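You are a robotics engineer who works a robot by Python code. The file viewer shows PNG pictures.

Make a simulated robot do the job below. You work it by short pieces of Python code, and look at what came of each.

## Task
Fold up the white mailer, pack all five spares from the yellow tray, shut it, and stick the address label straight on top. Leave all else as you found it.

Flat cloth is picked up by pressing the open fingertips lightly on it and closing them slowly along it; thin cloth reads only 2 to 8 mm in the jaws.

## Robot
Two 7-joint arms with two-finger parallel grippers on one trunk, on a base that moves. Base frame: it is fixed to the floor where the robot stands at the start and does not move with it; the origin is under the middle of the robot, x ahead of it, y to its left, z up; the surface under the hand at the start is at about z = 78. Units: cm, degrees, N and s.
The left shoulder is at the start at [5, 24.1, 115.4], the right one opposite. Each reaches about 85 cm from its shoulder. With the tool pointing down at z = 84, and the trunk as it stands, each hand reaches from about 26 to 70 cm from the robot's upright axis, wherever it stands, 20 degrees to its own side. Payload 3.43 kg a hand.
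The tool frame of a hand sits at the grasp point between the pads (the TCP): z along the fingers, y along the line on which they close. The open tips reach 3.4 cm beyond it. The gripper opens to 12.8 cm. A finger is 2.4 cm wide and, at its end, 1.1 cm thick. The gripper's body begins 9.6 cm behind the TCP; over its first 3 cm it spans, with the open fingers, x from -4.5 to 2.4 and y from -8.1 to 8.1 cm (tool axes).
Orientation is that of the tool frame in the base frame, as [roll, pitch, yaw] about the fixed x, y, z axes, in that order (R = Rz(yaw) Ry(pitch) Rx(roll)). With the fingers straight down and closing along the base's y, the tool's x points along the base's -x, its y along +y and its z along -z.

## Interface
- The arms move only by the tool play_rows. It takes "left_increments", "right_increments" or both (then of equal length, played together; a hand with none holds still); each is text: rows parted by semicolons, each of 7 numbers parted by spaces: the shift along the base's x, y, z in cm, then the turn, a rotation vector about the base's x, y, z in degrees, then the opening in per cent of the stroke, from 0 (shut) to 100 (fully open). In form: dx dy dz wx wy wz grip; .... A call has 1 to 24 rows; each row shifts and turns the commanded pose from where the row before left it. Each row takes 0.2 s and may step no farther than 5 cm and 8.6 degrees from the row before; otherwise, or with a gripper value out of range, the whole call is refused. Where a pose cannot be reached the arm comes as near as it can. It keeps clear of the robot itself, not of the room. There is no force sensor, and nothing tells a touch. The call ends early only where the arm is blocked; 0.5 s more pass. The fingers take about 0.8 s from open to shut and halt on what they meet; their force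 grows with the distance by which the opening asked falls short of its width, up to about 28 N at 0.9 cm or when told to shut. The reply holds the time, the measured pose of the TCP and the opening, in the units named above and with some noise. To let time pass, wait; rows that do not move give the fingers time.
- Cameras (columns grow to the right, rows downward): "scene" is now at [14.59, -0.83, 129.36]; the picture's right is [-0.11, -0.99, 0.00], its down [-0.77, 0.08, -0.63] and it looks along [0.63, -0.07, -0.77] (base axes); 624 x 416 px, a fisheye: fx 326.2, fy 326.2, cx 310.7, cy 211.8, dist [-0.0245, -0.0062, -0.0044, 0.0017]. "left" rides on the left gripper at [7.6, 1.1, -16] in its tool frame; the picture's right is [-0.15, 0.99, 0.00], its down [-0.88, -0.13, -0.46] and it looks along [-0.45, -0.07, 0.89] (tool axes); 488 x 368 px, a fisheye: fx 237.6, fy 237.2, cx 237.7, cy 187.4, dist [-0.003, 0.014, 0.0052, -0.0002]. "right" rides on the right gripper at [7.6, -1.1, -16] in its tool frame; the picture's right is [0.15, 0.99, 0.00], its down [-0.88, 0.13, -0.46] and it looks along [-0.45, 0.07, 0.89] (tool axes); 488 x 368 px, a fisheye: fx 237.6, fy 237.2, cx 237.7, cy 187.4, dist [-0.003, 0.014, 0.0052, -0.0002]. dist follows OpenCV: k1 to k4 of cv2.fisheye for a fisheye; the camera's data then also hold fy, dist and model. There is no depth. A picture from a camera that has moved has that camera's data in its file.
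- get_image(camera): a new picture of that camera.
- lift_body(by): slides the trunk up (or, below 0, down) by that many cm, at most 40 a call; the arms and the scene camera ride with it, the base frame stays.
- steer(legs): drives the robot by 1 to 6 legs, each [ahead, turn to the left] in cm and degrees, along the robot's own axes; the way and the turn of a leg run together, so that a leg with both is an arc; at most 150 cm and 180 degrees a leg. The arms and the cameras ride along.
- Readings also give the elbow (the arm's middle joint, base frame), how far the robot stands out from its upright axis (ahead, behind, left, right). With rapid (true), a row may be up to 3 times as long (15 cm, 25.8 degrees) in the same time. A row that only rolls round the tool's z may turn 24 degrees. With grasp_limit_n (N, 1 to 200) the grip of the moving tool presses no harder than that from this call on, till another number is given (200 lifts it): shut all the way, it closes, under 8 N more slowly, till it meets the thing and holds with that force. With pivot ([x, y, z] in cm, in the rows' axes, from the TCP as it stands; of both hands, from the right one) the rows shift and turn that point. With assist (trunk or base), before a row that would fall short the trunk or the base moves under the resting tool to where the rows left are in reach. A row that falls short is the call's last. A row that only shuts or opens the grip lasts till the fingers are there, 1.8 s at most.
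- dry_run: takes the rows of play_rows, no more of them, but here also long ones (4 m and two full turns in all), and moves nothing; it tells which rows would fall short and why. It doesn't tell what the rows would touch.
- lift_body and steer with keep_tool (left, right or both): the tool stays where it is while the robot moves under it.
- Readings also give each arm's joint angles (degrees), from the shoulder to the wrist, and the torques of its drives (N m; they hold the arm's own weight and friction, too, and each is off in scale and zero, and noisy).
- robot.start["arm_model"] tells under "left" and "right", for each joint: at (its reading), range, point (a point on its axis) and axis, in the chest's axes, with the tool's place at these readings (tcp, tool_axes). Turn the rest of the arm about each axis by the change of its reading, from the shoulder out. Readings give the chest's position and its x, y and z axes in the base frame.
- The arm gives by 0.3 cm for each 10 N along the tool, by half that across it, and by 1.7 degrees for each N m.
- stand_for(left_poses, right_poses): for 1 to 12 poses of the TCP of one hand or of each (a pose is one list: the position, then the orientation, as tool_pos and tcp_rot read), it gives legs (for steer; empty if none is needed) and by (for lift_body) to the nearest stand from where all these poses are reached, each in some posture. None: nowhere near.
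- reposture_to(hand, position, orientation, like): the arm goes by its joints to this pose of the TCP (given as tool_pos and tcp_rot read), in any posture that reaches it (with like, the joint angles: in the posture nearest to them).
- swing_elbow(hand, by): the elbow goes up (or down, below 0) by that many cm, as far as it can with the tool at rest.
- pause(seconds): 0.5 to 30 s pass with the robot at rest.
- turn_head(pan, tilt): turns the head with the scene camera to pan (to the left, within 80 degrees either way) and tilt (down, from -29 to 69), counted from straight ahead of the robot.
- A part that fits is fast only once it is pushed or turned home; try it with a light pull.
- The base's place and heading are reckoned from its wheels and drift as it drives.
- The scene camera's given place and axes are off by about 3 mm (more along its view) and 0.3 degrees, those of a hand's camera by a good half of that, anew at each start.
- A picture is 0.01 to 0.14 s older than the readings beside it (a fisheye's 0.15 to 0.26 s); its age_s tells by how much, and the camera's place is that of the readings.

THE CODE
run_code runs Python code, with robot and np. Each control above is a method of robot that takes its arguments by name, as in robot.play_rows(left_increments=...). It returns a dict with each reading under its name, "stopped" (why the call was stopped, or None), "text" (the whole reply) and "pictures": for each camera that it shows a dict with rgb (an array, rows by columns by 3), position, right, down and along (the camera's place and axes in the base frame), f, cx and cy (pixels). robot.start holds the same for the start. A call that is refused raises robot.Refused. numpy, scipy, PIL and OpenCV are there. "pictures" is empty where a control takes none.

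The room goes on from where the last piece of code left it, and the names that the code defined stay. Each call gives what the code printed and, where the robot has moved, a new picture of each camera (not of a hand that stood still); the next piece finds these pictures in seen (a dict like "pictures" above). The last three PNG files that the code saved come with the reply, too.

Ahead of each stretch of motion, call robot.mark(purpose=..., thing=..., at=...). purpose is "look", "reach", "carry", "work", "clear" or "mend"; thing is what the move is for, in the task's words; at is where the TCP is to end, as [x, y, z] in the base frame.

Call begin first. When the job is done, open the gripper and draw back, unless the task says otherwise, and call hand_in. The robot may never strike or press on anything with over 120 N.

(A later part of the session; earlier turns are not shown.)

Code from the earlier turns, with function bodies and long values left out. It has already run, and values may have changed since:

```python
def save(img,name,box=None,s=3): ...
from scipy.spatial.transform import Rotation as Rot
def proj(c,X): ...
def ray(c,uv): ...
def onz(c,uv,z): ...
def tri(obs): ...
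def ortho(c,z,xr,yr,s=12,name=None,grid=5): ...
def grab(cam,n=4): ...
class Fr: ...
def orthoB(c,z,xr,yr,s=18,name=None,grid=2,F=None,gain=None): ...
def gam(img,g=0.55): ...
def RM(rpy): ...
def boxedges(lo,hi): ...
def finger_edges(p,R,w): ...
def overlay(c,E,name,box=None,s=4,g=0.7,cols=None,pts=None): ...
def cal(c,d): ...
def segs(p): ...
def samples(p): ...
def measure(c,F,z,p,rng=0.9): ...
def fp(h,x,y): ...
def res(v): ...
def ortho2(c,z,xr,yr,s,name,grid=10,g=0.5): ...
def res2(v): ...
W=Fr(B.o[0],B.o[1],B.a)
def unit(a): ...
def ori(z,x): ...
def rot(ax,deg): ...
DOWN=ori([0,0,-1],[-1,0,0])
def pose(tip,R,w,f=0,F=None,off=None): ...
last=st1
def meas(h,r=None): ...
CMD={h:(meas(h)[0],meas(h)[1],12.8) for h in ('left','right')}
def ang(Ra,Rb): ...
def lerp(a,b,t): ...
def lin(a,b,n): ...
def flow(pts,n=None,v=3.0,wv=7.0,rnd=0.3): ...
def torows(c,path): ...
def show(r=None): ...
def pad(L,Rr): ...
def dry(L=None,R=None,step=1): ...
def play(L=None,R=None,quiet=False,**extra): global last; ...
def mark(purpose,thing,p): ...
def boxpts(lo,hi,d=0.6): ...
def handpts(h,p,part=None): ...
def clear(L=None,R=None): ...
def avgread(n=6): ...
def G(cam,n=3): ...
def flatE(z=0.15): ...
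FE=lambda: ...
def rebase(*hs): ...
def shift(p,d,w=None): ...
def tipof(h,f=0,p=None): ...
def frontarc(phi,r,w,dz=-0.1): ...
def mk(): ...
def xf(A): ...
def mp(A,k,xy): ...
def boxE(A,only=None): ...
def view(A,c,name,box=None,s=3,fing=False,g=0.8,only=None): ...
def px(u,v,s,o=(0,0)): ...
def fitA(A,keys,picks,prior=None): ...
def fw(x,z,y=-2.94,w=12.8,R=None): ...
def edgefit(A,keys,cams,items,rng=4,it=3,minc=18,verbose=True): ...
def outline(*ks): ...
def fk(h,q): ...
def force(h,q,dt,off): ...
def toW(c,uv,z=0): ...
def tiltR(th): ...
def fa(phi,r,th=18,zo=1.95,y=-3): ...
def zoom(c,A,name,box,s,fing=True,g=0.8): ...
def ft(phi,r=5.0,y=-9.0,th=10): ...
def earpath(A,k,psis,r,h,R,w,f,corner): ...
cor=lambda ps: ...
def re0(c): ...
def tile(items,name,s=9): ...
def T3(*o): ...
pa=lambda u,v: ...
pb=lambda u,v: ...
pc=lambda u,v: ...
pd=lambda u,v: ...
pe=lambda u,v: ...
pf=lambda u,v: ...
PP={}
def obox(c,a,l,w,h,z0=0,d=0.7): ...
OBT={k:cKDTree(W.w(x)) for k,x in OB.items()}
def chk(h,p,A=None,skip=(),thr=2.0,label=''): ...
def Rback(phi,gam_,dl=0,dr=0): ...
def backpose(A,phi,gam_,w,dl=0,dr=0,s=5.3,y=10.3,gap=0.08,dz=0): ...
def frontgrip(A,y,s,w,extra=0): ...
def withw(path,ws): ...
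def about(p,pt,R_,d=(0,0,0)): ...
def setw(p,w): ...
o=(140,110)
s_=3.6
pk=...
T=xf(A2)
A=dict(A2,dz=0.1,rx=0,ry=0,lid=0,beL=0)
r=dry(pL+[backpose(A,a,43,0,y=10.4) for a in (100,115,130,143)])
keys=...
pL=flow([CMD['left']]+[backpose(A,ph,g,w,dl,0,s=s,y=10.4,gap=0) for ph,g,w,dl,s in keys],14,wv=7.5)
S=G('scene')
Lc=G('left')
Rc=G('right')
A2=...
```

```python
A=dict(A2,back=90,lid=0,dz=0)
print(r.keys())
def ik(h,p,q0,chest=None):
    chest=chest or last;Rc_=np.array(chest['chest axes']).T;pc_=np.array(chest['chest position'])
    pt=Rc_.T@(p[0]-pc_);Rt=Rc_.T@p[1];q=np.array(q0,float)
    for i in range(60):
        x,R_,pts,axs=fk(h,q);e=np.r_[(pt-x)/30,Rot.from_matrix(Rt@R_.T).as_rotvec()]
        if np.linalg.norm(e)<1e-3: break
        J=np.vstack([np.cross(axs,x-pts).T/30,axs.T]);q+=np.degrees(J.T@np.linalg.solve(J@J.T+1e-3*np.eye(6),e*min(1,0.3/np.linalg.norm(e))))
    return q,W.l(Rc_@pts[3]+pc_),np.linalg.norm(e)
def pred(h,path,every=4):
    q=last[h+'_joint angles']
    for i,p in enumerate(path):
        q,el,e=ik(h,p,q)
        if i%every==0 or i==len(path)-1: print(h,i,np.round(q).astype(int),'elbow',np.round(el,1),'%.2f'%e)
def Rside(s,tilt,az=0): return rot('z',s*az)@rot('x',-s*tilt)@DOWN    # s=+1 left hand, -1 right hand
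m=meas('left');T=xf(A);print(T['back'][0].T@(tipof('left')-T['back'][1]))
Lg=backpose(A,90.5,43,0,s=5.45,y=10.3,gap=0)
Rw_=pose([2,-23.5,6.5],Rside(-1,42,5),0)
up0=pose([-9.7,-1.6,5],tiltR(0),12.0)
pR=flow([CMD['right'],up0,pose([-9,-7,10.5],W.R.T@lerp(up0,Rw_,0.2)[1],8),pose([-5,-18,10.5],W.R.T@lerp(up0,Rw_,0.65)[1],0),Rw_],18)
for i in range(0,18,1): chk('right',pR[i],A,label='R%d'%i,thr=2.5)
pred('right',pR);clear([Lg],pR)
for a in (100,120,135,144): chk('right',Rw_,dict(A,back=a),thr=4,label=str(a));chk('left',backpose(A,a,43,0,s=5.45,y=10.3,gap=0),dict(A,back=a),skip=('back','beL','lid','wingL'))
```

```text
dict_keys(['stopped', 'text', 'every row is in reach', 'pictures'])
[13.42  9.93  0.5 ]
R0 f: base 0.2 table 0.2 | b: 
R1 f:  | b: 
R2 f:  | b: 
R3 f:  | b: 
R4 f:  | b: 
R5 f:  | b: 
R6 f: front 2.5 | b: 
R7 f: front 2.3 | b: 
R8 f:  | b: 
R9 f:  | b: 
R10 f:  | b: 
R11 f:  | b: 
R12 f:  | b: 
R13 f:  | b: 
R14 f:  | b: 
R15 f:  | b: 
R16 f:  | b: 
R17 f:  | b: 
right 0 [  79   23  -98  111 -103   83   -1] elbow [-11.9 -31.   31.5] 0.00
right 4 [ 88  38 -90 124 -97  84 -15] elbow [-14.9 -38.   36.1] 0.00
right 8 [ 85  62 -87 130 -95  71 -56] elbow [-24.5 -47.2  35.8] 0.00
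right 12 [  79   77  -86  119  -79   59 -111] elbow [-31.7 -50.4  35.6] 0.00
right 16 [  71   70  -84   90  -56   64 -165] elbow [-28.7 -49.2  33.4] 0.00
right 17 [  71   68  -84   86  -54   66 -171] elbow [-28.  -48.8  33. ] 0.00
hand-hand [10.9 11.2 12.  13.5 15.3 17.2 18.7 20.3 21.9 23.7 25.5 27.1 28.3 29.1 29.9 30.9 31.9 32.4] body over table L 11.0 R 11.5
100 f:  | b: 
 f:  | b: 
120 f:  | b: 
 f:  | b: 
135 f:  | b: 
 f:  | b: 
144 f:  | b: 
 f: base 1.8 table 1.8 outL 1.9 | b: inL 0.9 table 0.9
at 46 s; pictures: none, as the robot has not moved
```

```python
def Rx_(right,fwd,yaw=0):  # right hand, closing along x; top leaning right / toward the robot
    return rot('x',right)@rot('y',-fwd)@rot('z',yaw)@ori([0,0,-1],[0,1,0])
Rw_=pose([3,-22.3,5.5],Rx_(25,0),0)
pR=flow([CMD['right'],pose([-9.6,-1.6,5],Rx_(0,0),12.0),pose([-8.5,-6,10.5],Rx_(6,0),8),pose([-3,-17,10.5],Rx_(18,0),0),Rw_],13)
for i in range(1,13): chk('right',pR[i],A,label='R%d'%i,thr=2.0)
pred('right',pR)
for a in (90,100,120,135,144): chk('right',Rw_,dict(A,back=a),thr=4,label=str(a))
Lg=backpose(A,90.5,43,0,s=5.5,y=10.3,gap=0)
mark('reach','white mailer: back wall',Lg)
play([setw(lerp(CMD['left'],Lg,0.5),0.3),Lg,Lg],None)
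mark('clear','white mailer: base',Rw_)
play(None,pR);
```

```text
R1 f:  | b: 
R2 f:  | b: 
R3 f:  | b: 
R4 f:  | b: 
R5 f:  | b: 
R6 f:  | b: 
R7 f:  | b: 
R8 f:  | b: 
R9 f:  | b: 
R10 f:  | b: 
R11 f:  | b: 
R12 f:  | b: 
right 0 [  80   23  -97  111 -103   83   -1] elbow [-11.9 -31.   31.6] 0.00
right 4 [ 87  39 -87 119 -90  86  -9] elbow [-15.2 -38.4  36. ] 0.00
right 8 [ 82  60 -83 111 -82  79 -39] elbow [-23.5 -46.5  35.1] 0.00
right 12 [ 75  60 -82  89 -75  73 -65] elbow [-24.  -46.6  33. ] 0.00
90 f: beR 3.9 | b: 
100 f: beR 3.3 | b: 
120 f: beR 2.9 | b: 
135 f: beR 3.3 | b: 
144 f: beR 3.7 | b: 
left tip [ 4.18 10.47  6.02] err [-0.13 -0.12  0.46] [-0.27 -0.47  0.21] w 0.27/0.00 q [ 76  48 -94  92 -58  44 -63] tq [11.34  0.86  6.26  0.65  0.05  0.2  -0.34] elb [-18.98  49.36  31.76]
right tip [-9.6  -1.24  0.07] err [ 0.01 -0.06  1.32] [ 0.41 -1.5   0.68] w 12.61/12.80 q [  79   23  -98  112 -105   82    0] tq [ 2.78  0.09 -1.49 -3.18  0.07 -0.62  0.32] elb [-11.87 -30.84  31.31]
t 46.6 stopped None chest z 115.22
left tip [ 4.29 10.34  5.95] err [-0.02 -0.25  0.39] [-0.29 -0.2   0.21] w 0.27/0.00 q [ 76  48 -94  92 -58  44 -63] tq [10.9   1.71  4.84  1.02 -0.29  0.02 -0.01] elb [-18.98  49.36  31.76]
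right tip [  2.71 -22.39   5.33] err [-0.3  -0.12 -0.18] [ 0.5  -0.18  0.1 ] w 0.00/0.00 q [ 75  61 -83  90 -74  72 -66] tq [12.16  1.96  5.    0.81  0.37 -0.37  0.28] elb [-24.16 -47.09  33.34]
t 49.7 stopped None chest z 115.28
at 50 s; pictures: scene, right, left
```

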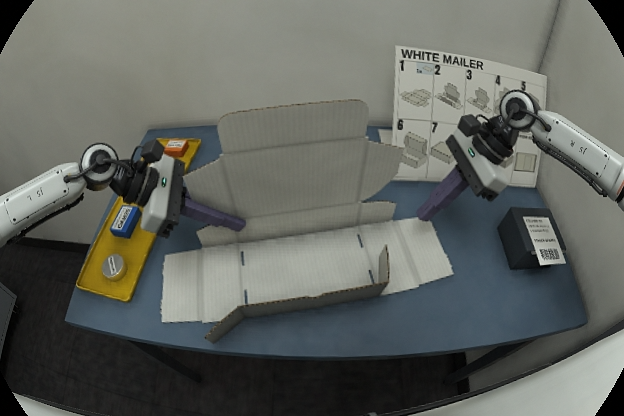

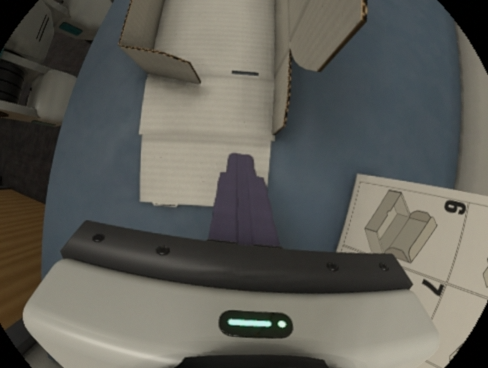

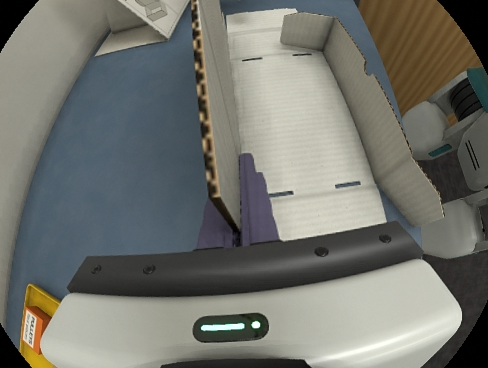

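```python
S=G('scene');Rc=G('right');Lc=G('left')
A=edgefit(A,['dx','dy','dz','yaw','rx','back','lid'],[S,Rc],outline('base','inL','inR','beR','tuck','wingR','wingL'),rng=4,it=3)
A['dz']=0;A['rx']=0
mL=meas('left');mL=(mL[0],CMD['left'][1],0)
def backrot(a,A2_=None,dz=-0.3):
    """left pose with the back wall at angle a, the blank placed as in A2_"""
    T0=xf(A)['back'];T1=xf(dict(A2_ or A,back=a))['back']
    Rr=T1[0]@T0[0].T;p=T1[1]+Rr@(W.l(mL[0])-T0[1])+[0,0,dz]
    return (W.w(p),W.R@Rr@W.R.T@mL[1],0)
pL=[backrot(a) for a in (95,102,110,118,126,133,139,144)]
for a,p in zip((133,139,144),pL[-3:]): chk('left',p,dict(A,back=a),skip=('back','beL','lid','wingL'))
mark('work','white mailer: back wall',pL[-1])
play(pL,None)
S=G('scene');Rc=G('right');Lc=G('left')
A2=edgefit(dict(A,back=141),['back','lid'],[S],outline('tuck','wingR','wingL'),rng=6,it=4)
view(A2,S,'a.png',(140,100,480,400),3.6)
view(A2,Rc,'c.png',None,2.8,True)
```

```text
{'dx': -2.47, 'yaw': 4.43, 'dy': -0.2, 'dz': 0.09, 'front': 81.6, 'ry': 0, 'feL': -34.39, 'feR': 77, 'back': 92.54, 'rx': 0.11, 'lid': -2.51, 'beL': 0} 78 med res 0.29
 f:  | b: 
 f:  | b: 
 f: base 1.9 table 2.0 | b: inL 1.3 table 1.4
left tip [-0.31  9.79  4.07] err [ 0.01 -0.19  0.71] [-0.46  0.44 -0.2 ] w 0.31/0.00 q [  24   58  -62  122 -161   18  -28] tq [ 0.53  7.61  1.39  1.53 -0.06  0.58 -0.26] elb [-32.42  52.92  21.75]
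right tip [  2.67 -22.44   5.28] err [-0.33 -0.16 -0.23] [ 0.3  -0.18  0.2 ] w 0.00/0.00 q [ 75  61 -83  90 -74  72 -66] tq [11.65  1.28  5.02  0.7   0.49 -0.27  0.22] elb [-23.89 -46.82  33.19]
t 51.8 stopped None chest z 115.47
{'dx': -2.47, 'yaw': 4.43, 'dy': -0.2, 'dz': 0, 'front': 81.6, 'ry': 0, 'feL': -34.39, 'feR': 77, 'back': 142.95, 'rx': 0, 'lid': -2.59, 'beL': 0} 38 med res 0.48
at 52 s; pictures: scene, left, a.png, c.png
```

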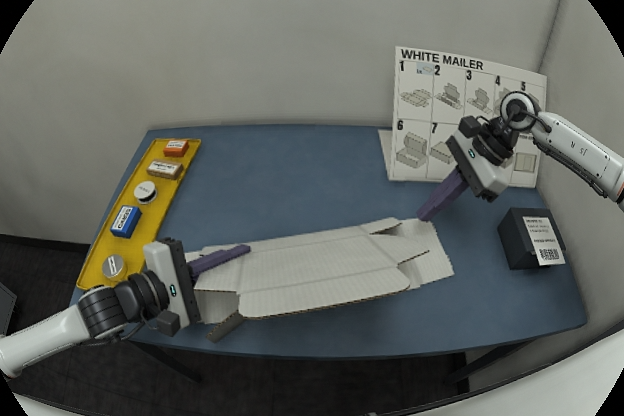

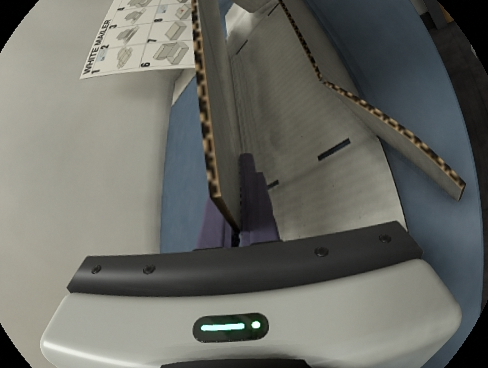

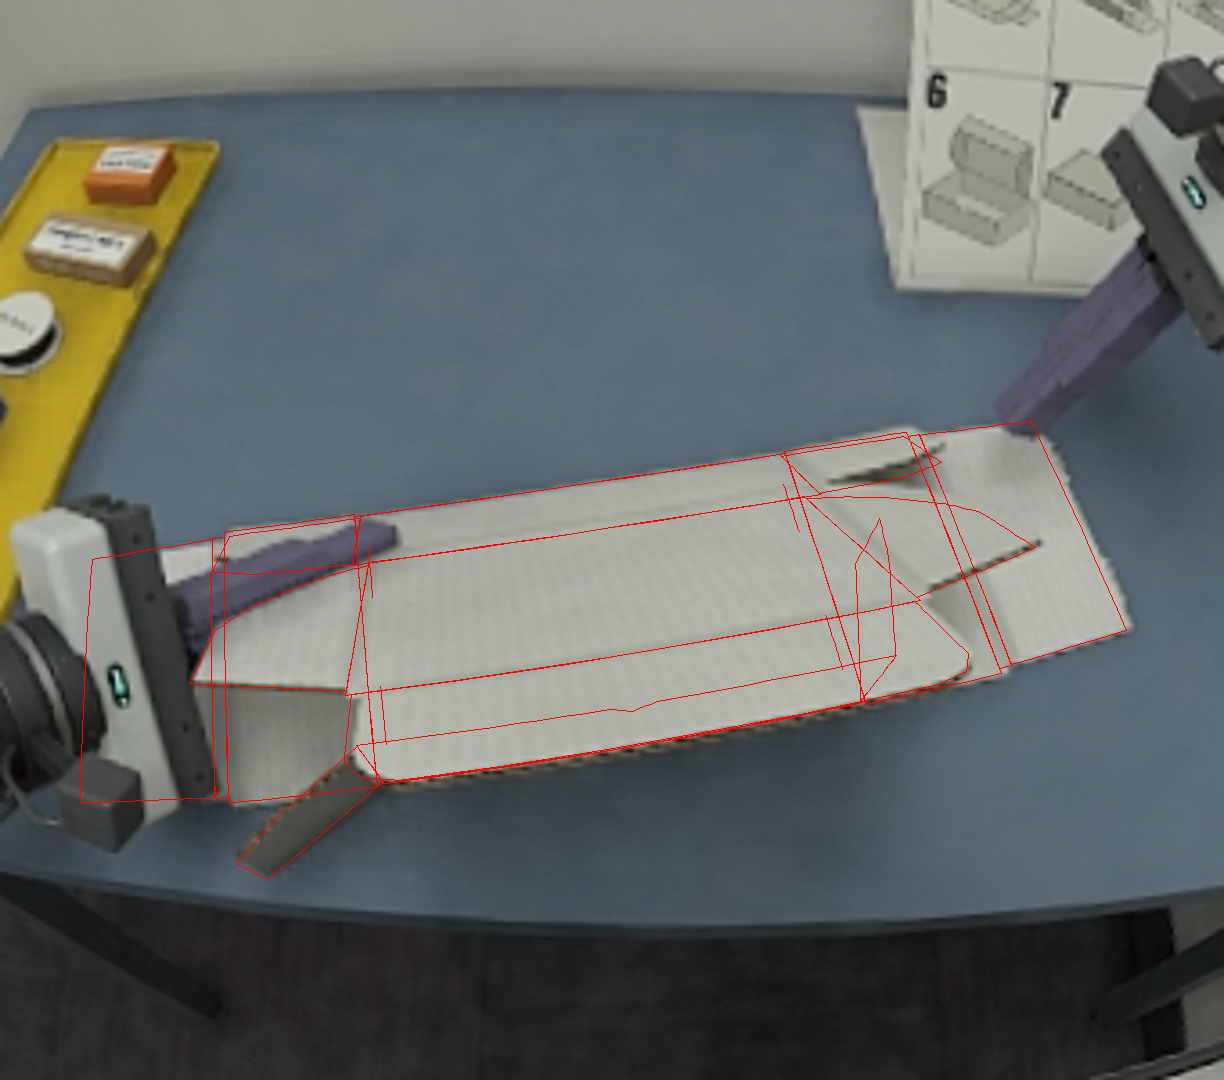

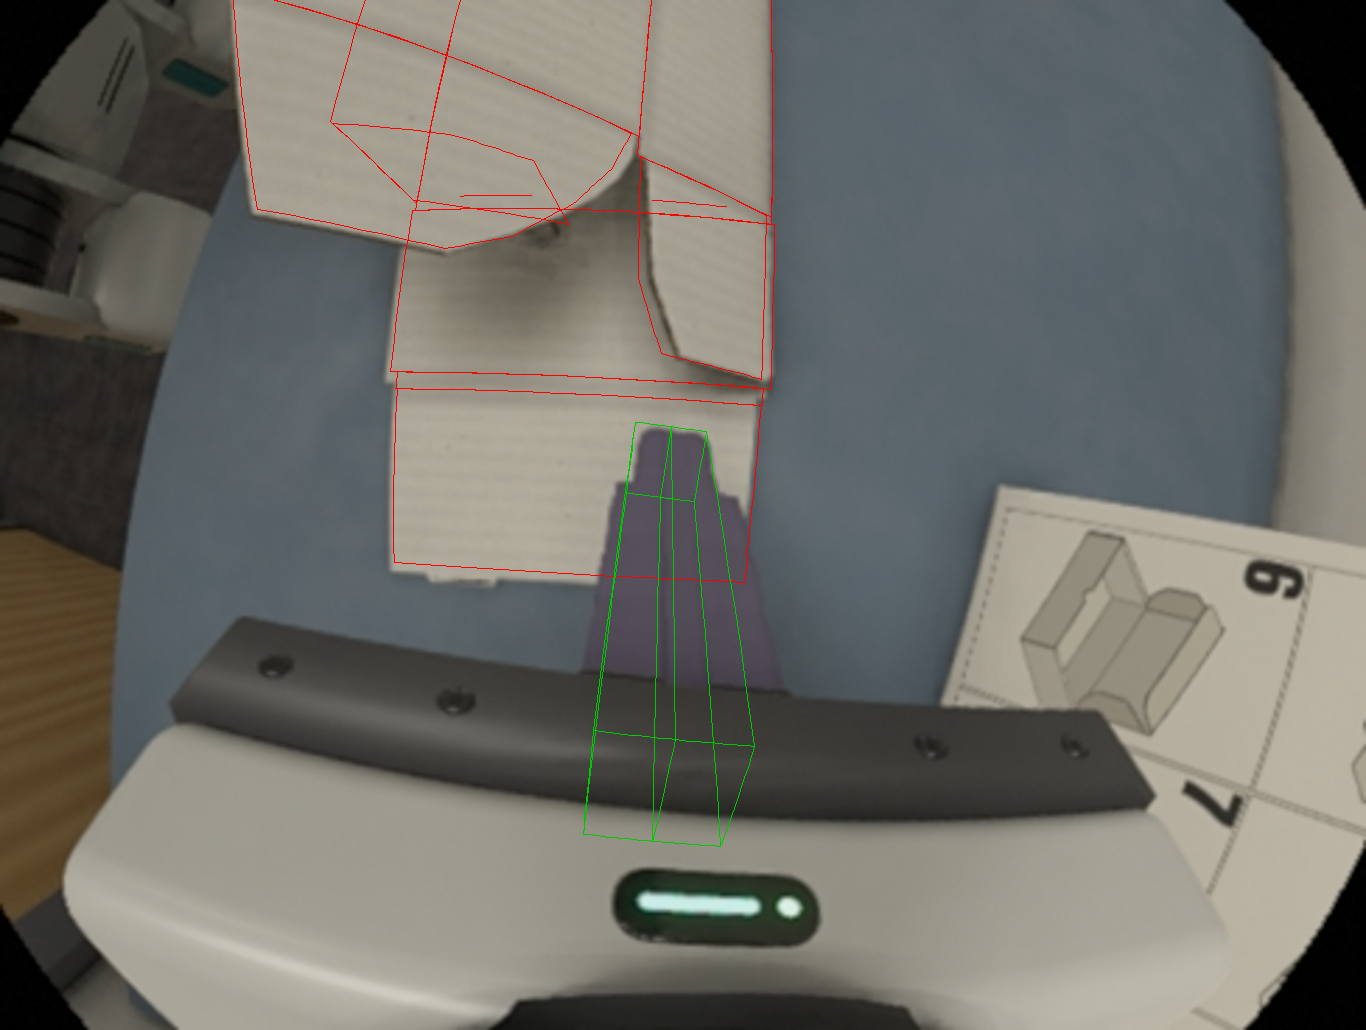

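```python
An=dict(A,dx=-1.2,dy=2.4,yaw=3.0,back=88)
def mix(A1,A2_,t): return {k:A1.get(k,0)*(1-t)+A2_.get(k,0)*t for k in set(A1)|set(A2_)}
pL=[backrot(a,mix(A,An,t),dz) for a,t,dz in ((140,0,-0.2),(133,0,0),(125,0.05,0.1),(117,0.15,0.1),(109,0.35,0.1),(101,0.6,0.1),(94,0.82,0.1),(90,0.96,0.1),(88,1,0),(88,1,-0.35))]
def earpose(A,k,ps,r,h,R_,w=0,gap=0.15):
    """closed finger tips touching the ear's outer face at radius r, height h"""
    s=1 if k[-1]=='L' else -1;sx=-1 if k[0]=='f' else 1
    a=dict(A);a[k]=ps;T=xf(a);q=mp(a,k,(sx*(7.61+h),s*(11.42+r)));n=-T[k][0][:,2]
    Rb=T['base'][0]@R_;sup=1.2*abs(Rb[:,0]@n)+1.05*abs(Rb[:,1]@n)
    return pose(q+n*(sup+gap),Rb,w)
Re0=earpose(An,'beR',-10,5.3,3.3,Rx_(28,-3))
pR=[CMD['right']]*5+flow([CMD['right'],pose([8.5,-19.5,4.2],Rx_(26,-2),0),Re0],7)
for i,a in ((5,101),(6,94),(7,90),(8,88),(9,88),(10,88),(11,88)): chk('right',pR[i],dict(An,back=a),label=str(i),thr=3)
pred('right',pR);pred('left',pL,3)
print({k:round(float(t.query(W.w(PP['inL']@xf(An)['inL'][0].T+xf(An)['inL'][1]))[0].min()),1) for k,t in OBT.items()})
ek=[(10,28,0),(30,27,3),(50,25,8),(70,23,13),(90,20,18),(108,17,21),(124,14,23),(138,12,24),(150,10,25)]
pE=[earpose(An,'beR',ps,5.2,3.3,Rx_(a,b)) for ps,a,b in ek]
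for p,k in zip(pE,ek): chk('right',p,dict(An,beR=k[0]),label=str(k[0]),thr=2.5)
clear([pL[-1]],pE);pred('right',pE)
```

```text
5 f:  | b: 
6 f:  | b: 
7 f:  | b: 
8 f: beR 1.6 | b: 
9 f: beR 0.4 | b: 
10 f: beR 0.7 table 2.8 outR 3.0 | b: 
11 f: beR 0.7 table 2.7 outR 2.9 | b: 
right 0 [ 76  60 -83  90 -74  72 -65] elbow [-23.9 -46.7  33.3] 0.00
right 4 [ 76  60 -83  90 -74  72 -65] elbow [-23.9 -46.7  33.3] 0.00
right 8 [ 76  45 -84  71 -73  75 -70] elbow [-18.  -41.4  31.9] 0.00
right 11 [ 75  38 -84  65 -72  75 -71] elbow [-15.5 -38.1  31.1] 0.00
left 0 [  30   59  -66  122 -155   19  -29] elbow [-31.3  53.2  22.7] 0.00
left 3 [ 65  59 -89 113 -97  26 -50] elbow [-24.6  52.9  29.8] 0.00
left 6 [ 70  49 -85  89 -61  51 -66] elbow [-20.1  49.6  30.2] 0.00
left 9 [ 71  45 -84  80 -57  58 -68] elbow [-18.6  48.   29.8] 0.00
{'tray': 0.8, 'tin': 5.4, 'blue': 7.2, 'spool': 11.8, 'brown': 17.7, 'disp': 62.4, 'sheet': 46.4}
10 f: beR 0.1 | b: 
30 f: beR 0.2 | b: 
50 f: beR 0.2 | b: 
70 f: beR 0.2 | b: wingR 1.8
90 f: beR 0.1 feR 1.3 | b: 
108 f: beR 0.3 feR 0.7 | b: 
124 f: beR 0.3 feR 1.3 | b: 
138 f: beR 0.2 | b: 
150 f: beR 0.2 | b: 
hand-hand [25.  25.  24.4 23.2 21.4 19.8 18.4 17.1 16.1] body over table L 10.7 R 11.4
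right 0 [ 74  44 -84  76 -74  70 -67] elbow [-17.6 -40.9  31.2] 0.00
right 4 [  76   54  -92  115 -110   56  -25] elbow [-21.4 -44.8  32.4] 0.00
right 8 [  77   39  -94  116 -128   69   -6] elbow [-15.8 -38.7  31.5] 0.00
at 52 s; pictures: none, as the robot has not moved
```

```python
pR=[CMD['right']]*5+flow([CMD['right'],pose([9.6,-19.8,4.2],Rx_(26,-2),0),Re0],7)
mark('reach','white mailer: right back ear',Re0)
play(pL,pR)
S=G('scene');Rc=G('right');Lc=G('left')
A_pin=dict(A)
A2=edgefit(An,['dx','dy','yaw','back','lid'],[S,Rc],outline('base','inL','inR','tuck','wingR','wingL'),rng=5,it=4)
view(A2,S,'a.png',(130,70,470,360),3.6)
view(A2,Rc,'c.png',None,2.8,True)
```

```text
left tip [ 6.17 12.54  6.1 ] err [-0.09 -0.24  0.5 ] [-0.46  0.07  0.05] w 0.27/0.00 q [ 64  44 -74  80 -64  62 -64] tq [10.13  2.62  4.26  1.15 -0.26  0.22 -0.35] elb [-19.43  47.6   27.56]
right tip [  9.53 -13.66   3.3 ] err [-0.11 -0.22  0.02] [ 0.31 -0.25 -0.06] w 0.00/0.00 q [ 75  38 -82  66 -72  75 -71] tq [14.81  1.13  4.68  1.24  0.51 -0.26  0.2 ] elb [-15.93 -38.69  30.7 ]
t 55.1 stopped None chest z 115.5
{'dx': -1.14, 'yaw': 2.98, 'dy': 2.15, 'dz': 0, 'front': 81.6, 'ry': 0, 'feL': -34.39, 'feR': 77, 'back': 86.53, 'rx': 0, 'lid': 0.21, 'beL': 0} 51 med res 0.17
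at 55 s; pictures: scene, right, left, a.png, c.png
```

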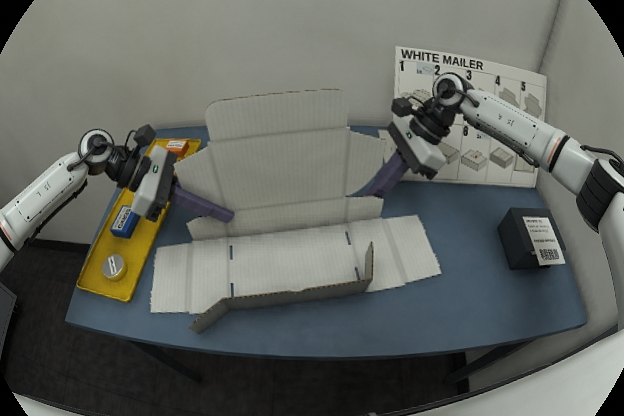

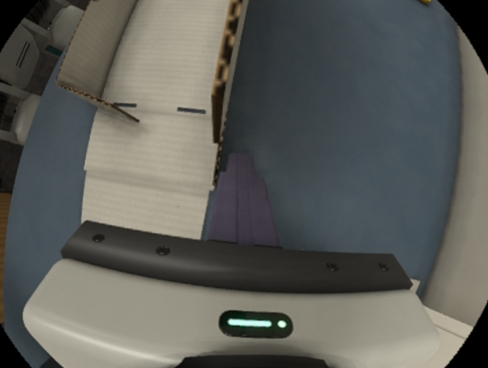

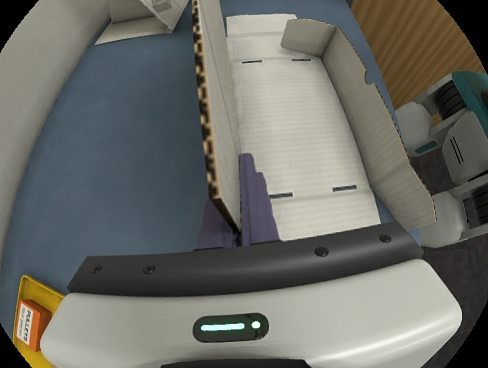

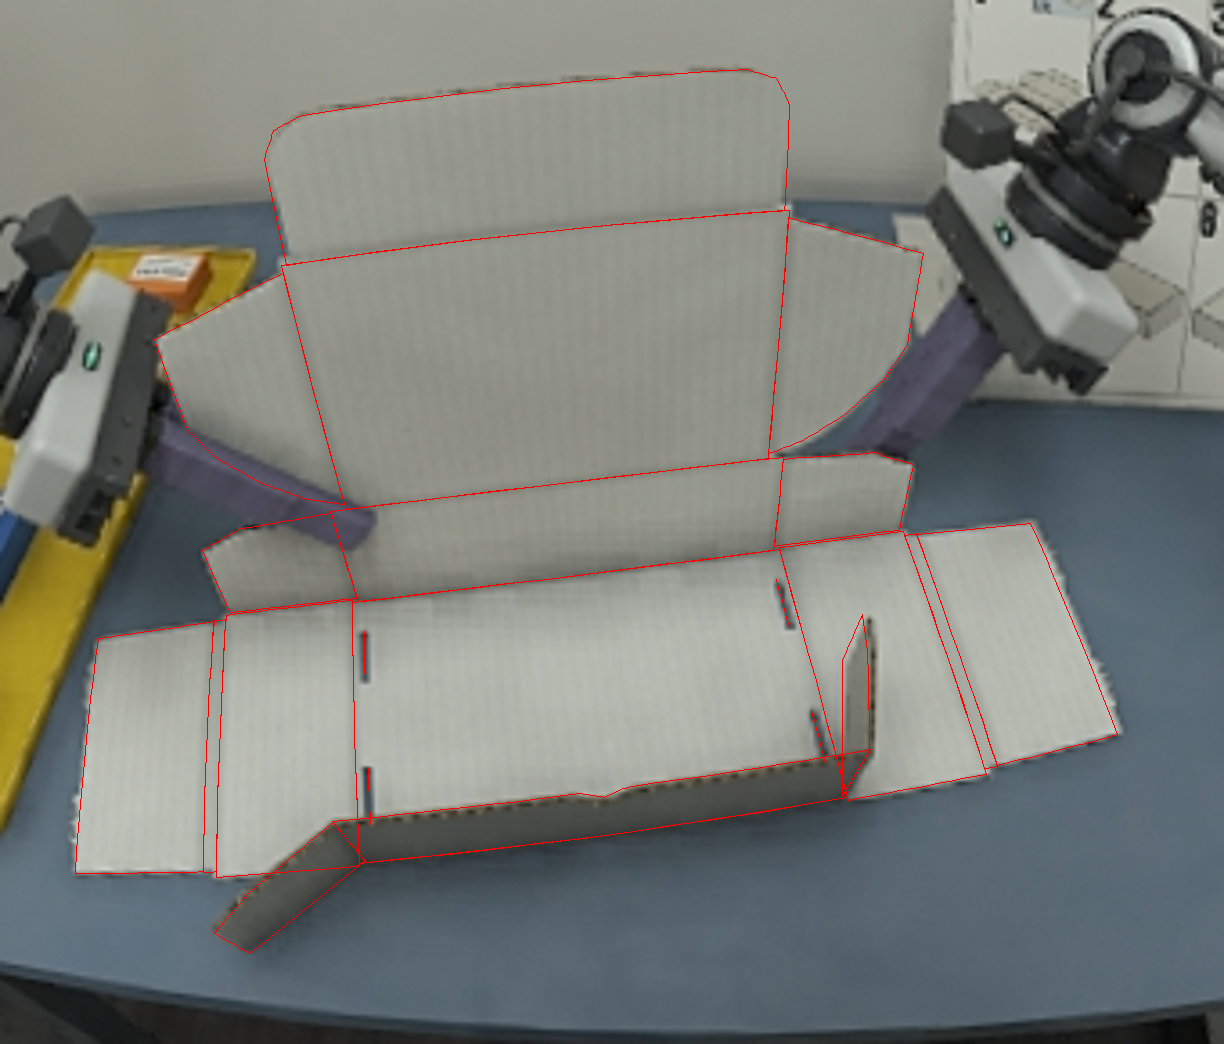

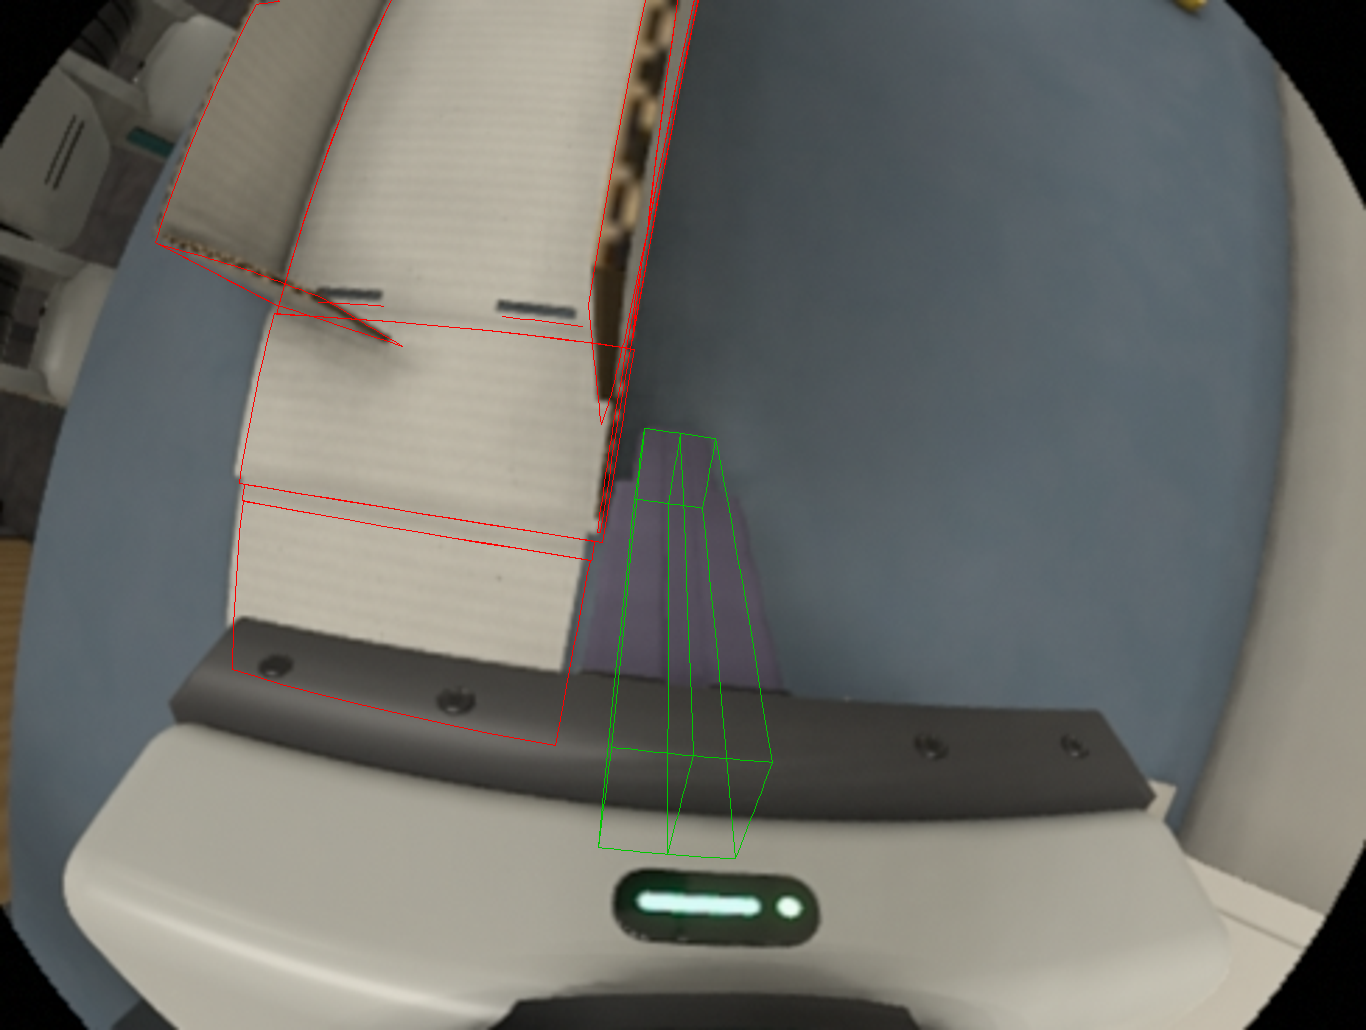

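```python
A=dict(A2,lid=0)
def bp(A,p,R_,w,f=0,off=None):
    """pose given in the blank's own frame"""
    T=xf(A)['base'];return pose(T[0]@np.asarray(p,float)+T[1],T[0]@R_,w,f,off=off)
ek=[(10,28,0),(30,27,3),(50,25,8),(70,23,13),(90,20,17),(108,17,19),(124,14,22),(138,12,24),(151,10,25)]
pE=[earpose(A,'beR',ps,5.2,3.3,Rx_(a,b)) for ps,a,b in ek]
Rs0=bp(A,[0.5,-28.4,1.1],Rx_(31,-4),0)
pB=flow([pE[-1],pE[-3],earpose(A,'beR',95,5.0,3.4,Rx_(17,15)),earpose(A,'beR',65,5.2,3.5,Rx_(21,9)),bp(A,[1.2,-26,3.6],Rx_(29,-2),0),Rs0],11)
pred('right',pE+pB)
for p in pB[3:]: chk('right',p,dict(A,beR=78),thr=1.5)
mark('work','white mailer: right back ear',pE[-1])
play(None,pE)
Rc=G('right');view(dict(A,beR=148),Rc,'a.png',None,2.8,True)
```

```text
right 0 [ 74  44 -83  76 -74  71 -67] elbow [-17.7 -40.8  31. ] 0.00
right 4 [  75   54  -90  114 -108   57  -27] elbow [-21.4 -44.7  32.3] 0.00
right 8 [  76   39  -93  116 -128   69   -7] elbow [-16.  -38.8  31.3] 0.00
right 12 [ 77  53 -90 105 -95  61 -40] elbow [-20.6 -44.1  32.9] 0.00
right 16 [ 74  61 -86  90 -72  69 -70] elbow [-24.2 -46.9  33. ] 0.00
right 19 [ 70  61 -86  79 -64  74 -85] elbow [-24.8 -47.   32. ] 0.00
 f: beR 0.8 | b: wingR 0.6
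 f:  | b: 
 f:  | b: 
 f:  | b: 
 f:  | b: 
 f:  | b: 
 f: table 1.2 | b: 
 f: table 0.5 | b: 
left tip [ 6.16 12.55  6.09] err [-0.11 -0.24  0.49] [-0.46  0.07  0.15] w 0.27/0.00 q [ 64  44 -74  80 -64  62 -64] tq [10.91  3.25  3.79  1.32 -0.41  0.19 -0.03] elb [-19.03  47.7   27.48]
right tip [ 3.1  -5.39  3.61] err [-0.16 -0.18  0.03] [ 0.02 -0.3   0.25] w 0.00/0.00 q [  76   40  -93  117 -128   70   -8] tq [11.9  -0.81  4.6   1.26 -0.35 -0.48  0.25] elb [-16.12 -39.26  30.99]
t 57.4 stopped None chest z 115.25
at 57 s; pictures: scene, right, a.png
```

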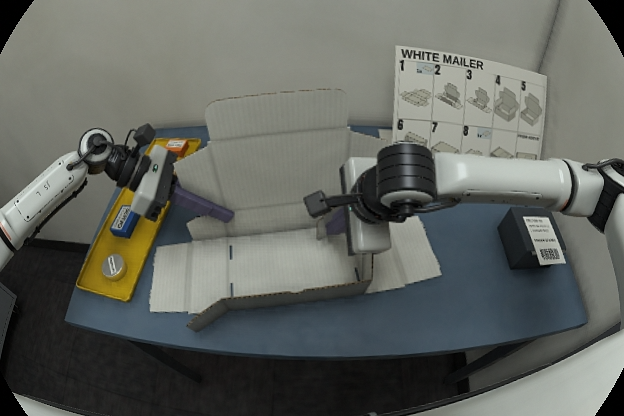

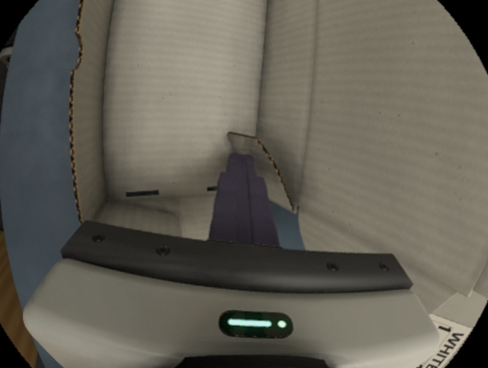

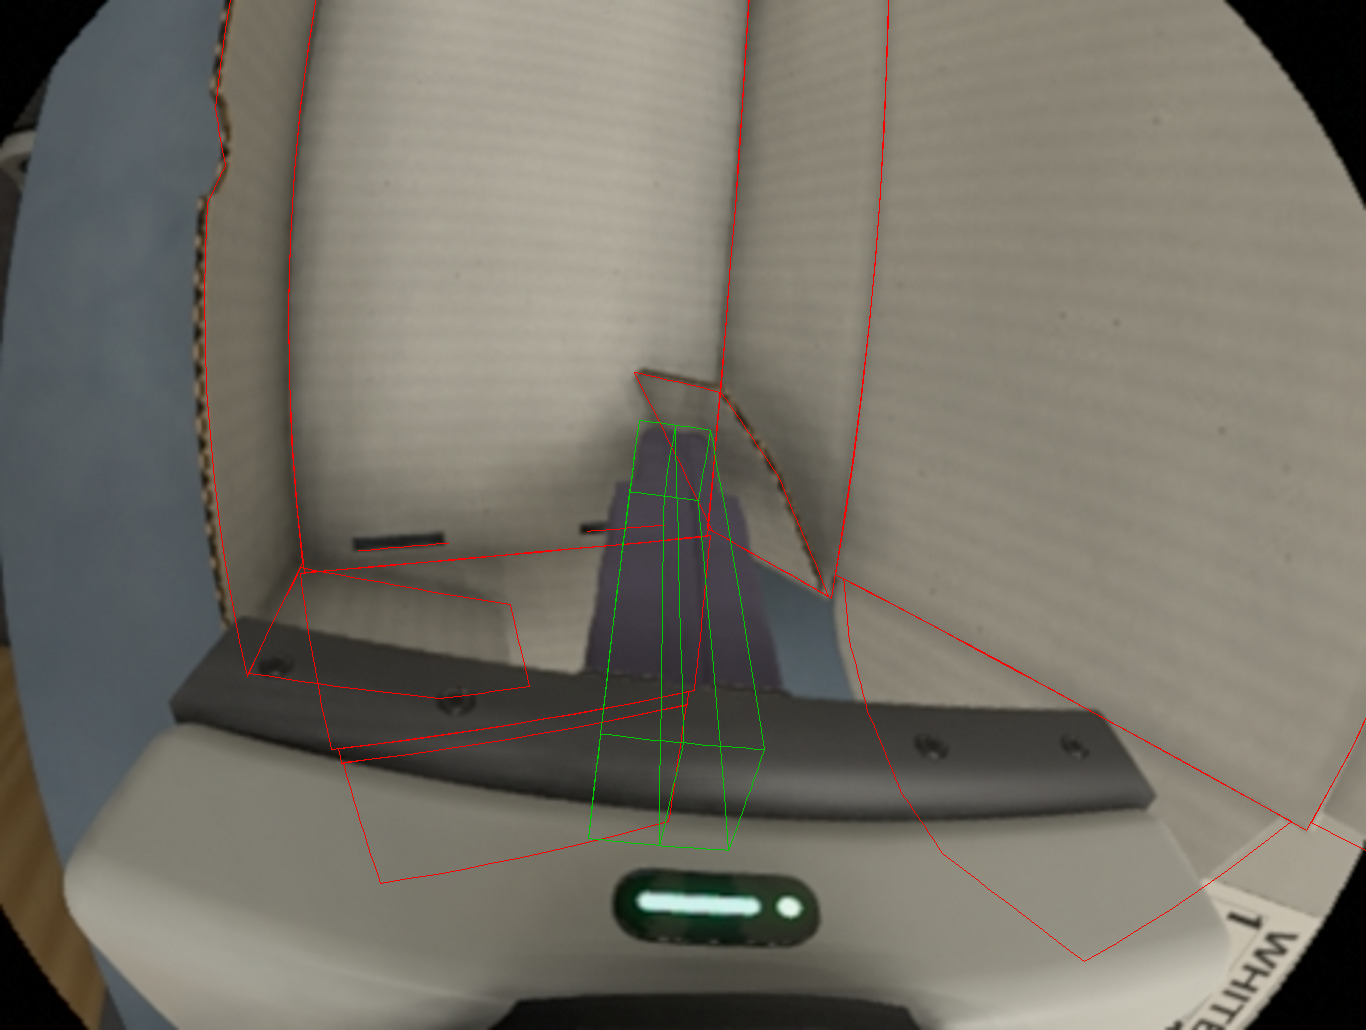

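```python
Rs0=bp(A,[0.3,-28.7,1.25],Rx_(31,0,72),0)
pB=flow([pE[-1],pE[-3],earpose(A,'beR',97,5.0,3.4,Rx_(17,19,8)),earpose(A,'beR',68,5.2,3.5,Rx_(21,15,26)),bp(A,[1.0,-24.5,3.8],Rx_(28,4,56),0),Rs0],13)
pred('right',pB,3)
for p in pB[3:]: chk('right',p,dict(A,beR=78),thr=1.5)
print(max(ang(a[1],b[1]) for a,b in zip(pB[:-1],pB[1:])))
```

```text
right 0 [  76   44  -92  118 -125   67  -10] elbow [-17.4 -40.7  31.2] 0.00
right 3 [  78   55  -92  114 -107   57  -46] elbow [-21.2 -44.8  32.9] 0.00
right 6 [ 78  61 -91 106 -88  55 -86] elbow [-24.2 -47.   33.5] 0.00
right 9 [  75   66  -89   96  -72   63 -126] elbow [-26.4 -48.2  33.5] 0.00
right 12 [  71   66  -87   84  -64   69 -156] elbow [-26.5 -48.1  32.5] 0.00
 f: beR 0.1 | b: 
 f: beR 0.8 | b: 
 f:  | b: 
 f:  | b: 
 f:  | b: 
 f:  | b: 
 f:  | b: 
 f:  | b: 
 f: table 1.0 | b: 
 f: table 0.6 | b: 
6.696328988214701
at 57 s; pictures: none, as the robot has not moved
```

```python
mark('reach','white mailer: right side flap',Rs0)
Lflat=CMD['left']
T=xf(A)['base'];piv=T[0]@[0,22,0]+T[1];axx=T[0][:,0]
pL=[Lflat]*10+[about(Lflat,piv,rot(axx,-a),(0,0,dz)) for a,dz in ((1.2,0.2),(3.5,0.35),(5.8,0.4),(6.8,0.4))]
play(pL,pB)
S=G('scene');Rc=G('right');Lc=G('left')
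Au=edgefit(dict(A,beR=78,rx=-6,dz=2.3,dy=A['dy']+0.1),['dx','dy','dz','yaw','rx','ry','back'],[S,Rc],outline('base','inL','inR','tuck','wingR','wingL'),rng=7,it=5)
view(Au,S,'a.png',(130,60,480,360),3.6)
view(Au,Rc,'b.png',None,2.8,True)
view(Au,Lc,'c.png',None,2.8,True)
print(mp(Au,'inR',(0,-26.8)),tipof('right'))
```

```text
left tip [ 6.21 13.32  7.45] err [-0.02 -0.22  0.12] [ 0.03 -0.04  0.19] w 0.27/0.00 q [ 60  46 -70  79 -57  63 -71] tq [13.56  3.53  7.11  2.12  0.83 -0.17 -0.19] elb [-20.17  48.44  26.98]
right tip [  0.52 -26.64   1.26] err [-0.12 -0.15 -0.04] [0.2  0.2  0.24] w 0.00/0.00 q [  69   66  -85   84  -65   69 -156] tq [11.4   3.24  4.2   0.85  0.44 -0.11  0.18] elb [-27.   -48.17  32.31]
t 60.5 stopped None chest z 115.49
{'dx': -1.25, 'yaw': 2.91, 'dy': 2.27, 'dz': 2.54, 'front': 81.6, 'ry': -0.77, 'feL': -34.39, 'feR': 77, 'back': 84.81, 'rx': -5.36, 'lid': 0, 'beL': 0, 'beR': 78} 72 med res 0.50
[  0.07 -24.38   5.09] [  0.52 -26.64   1.26]
at 60 s; pictures: scene, right, left, a.png, b.png, c.png
```

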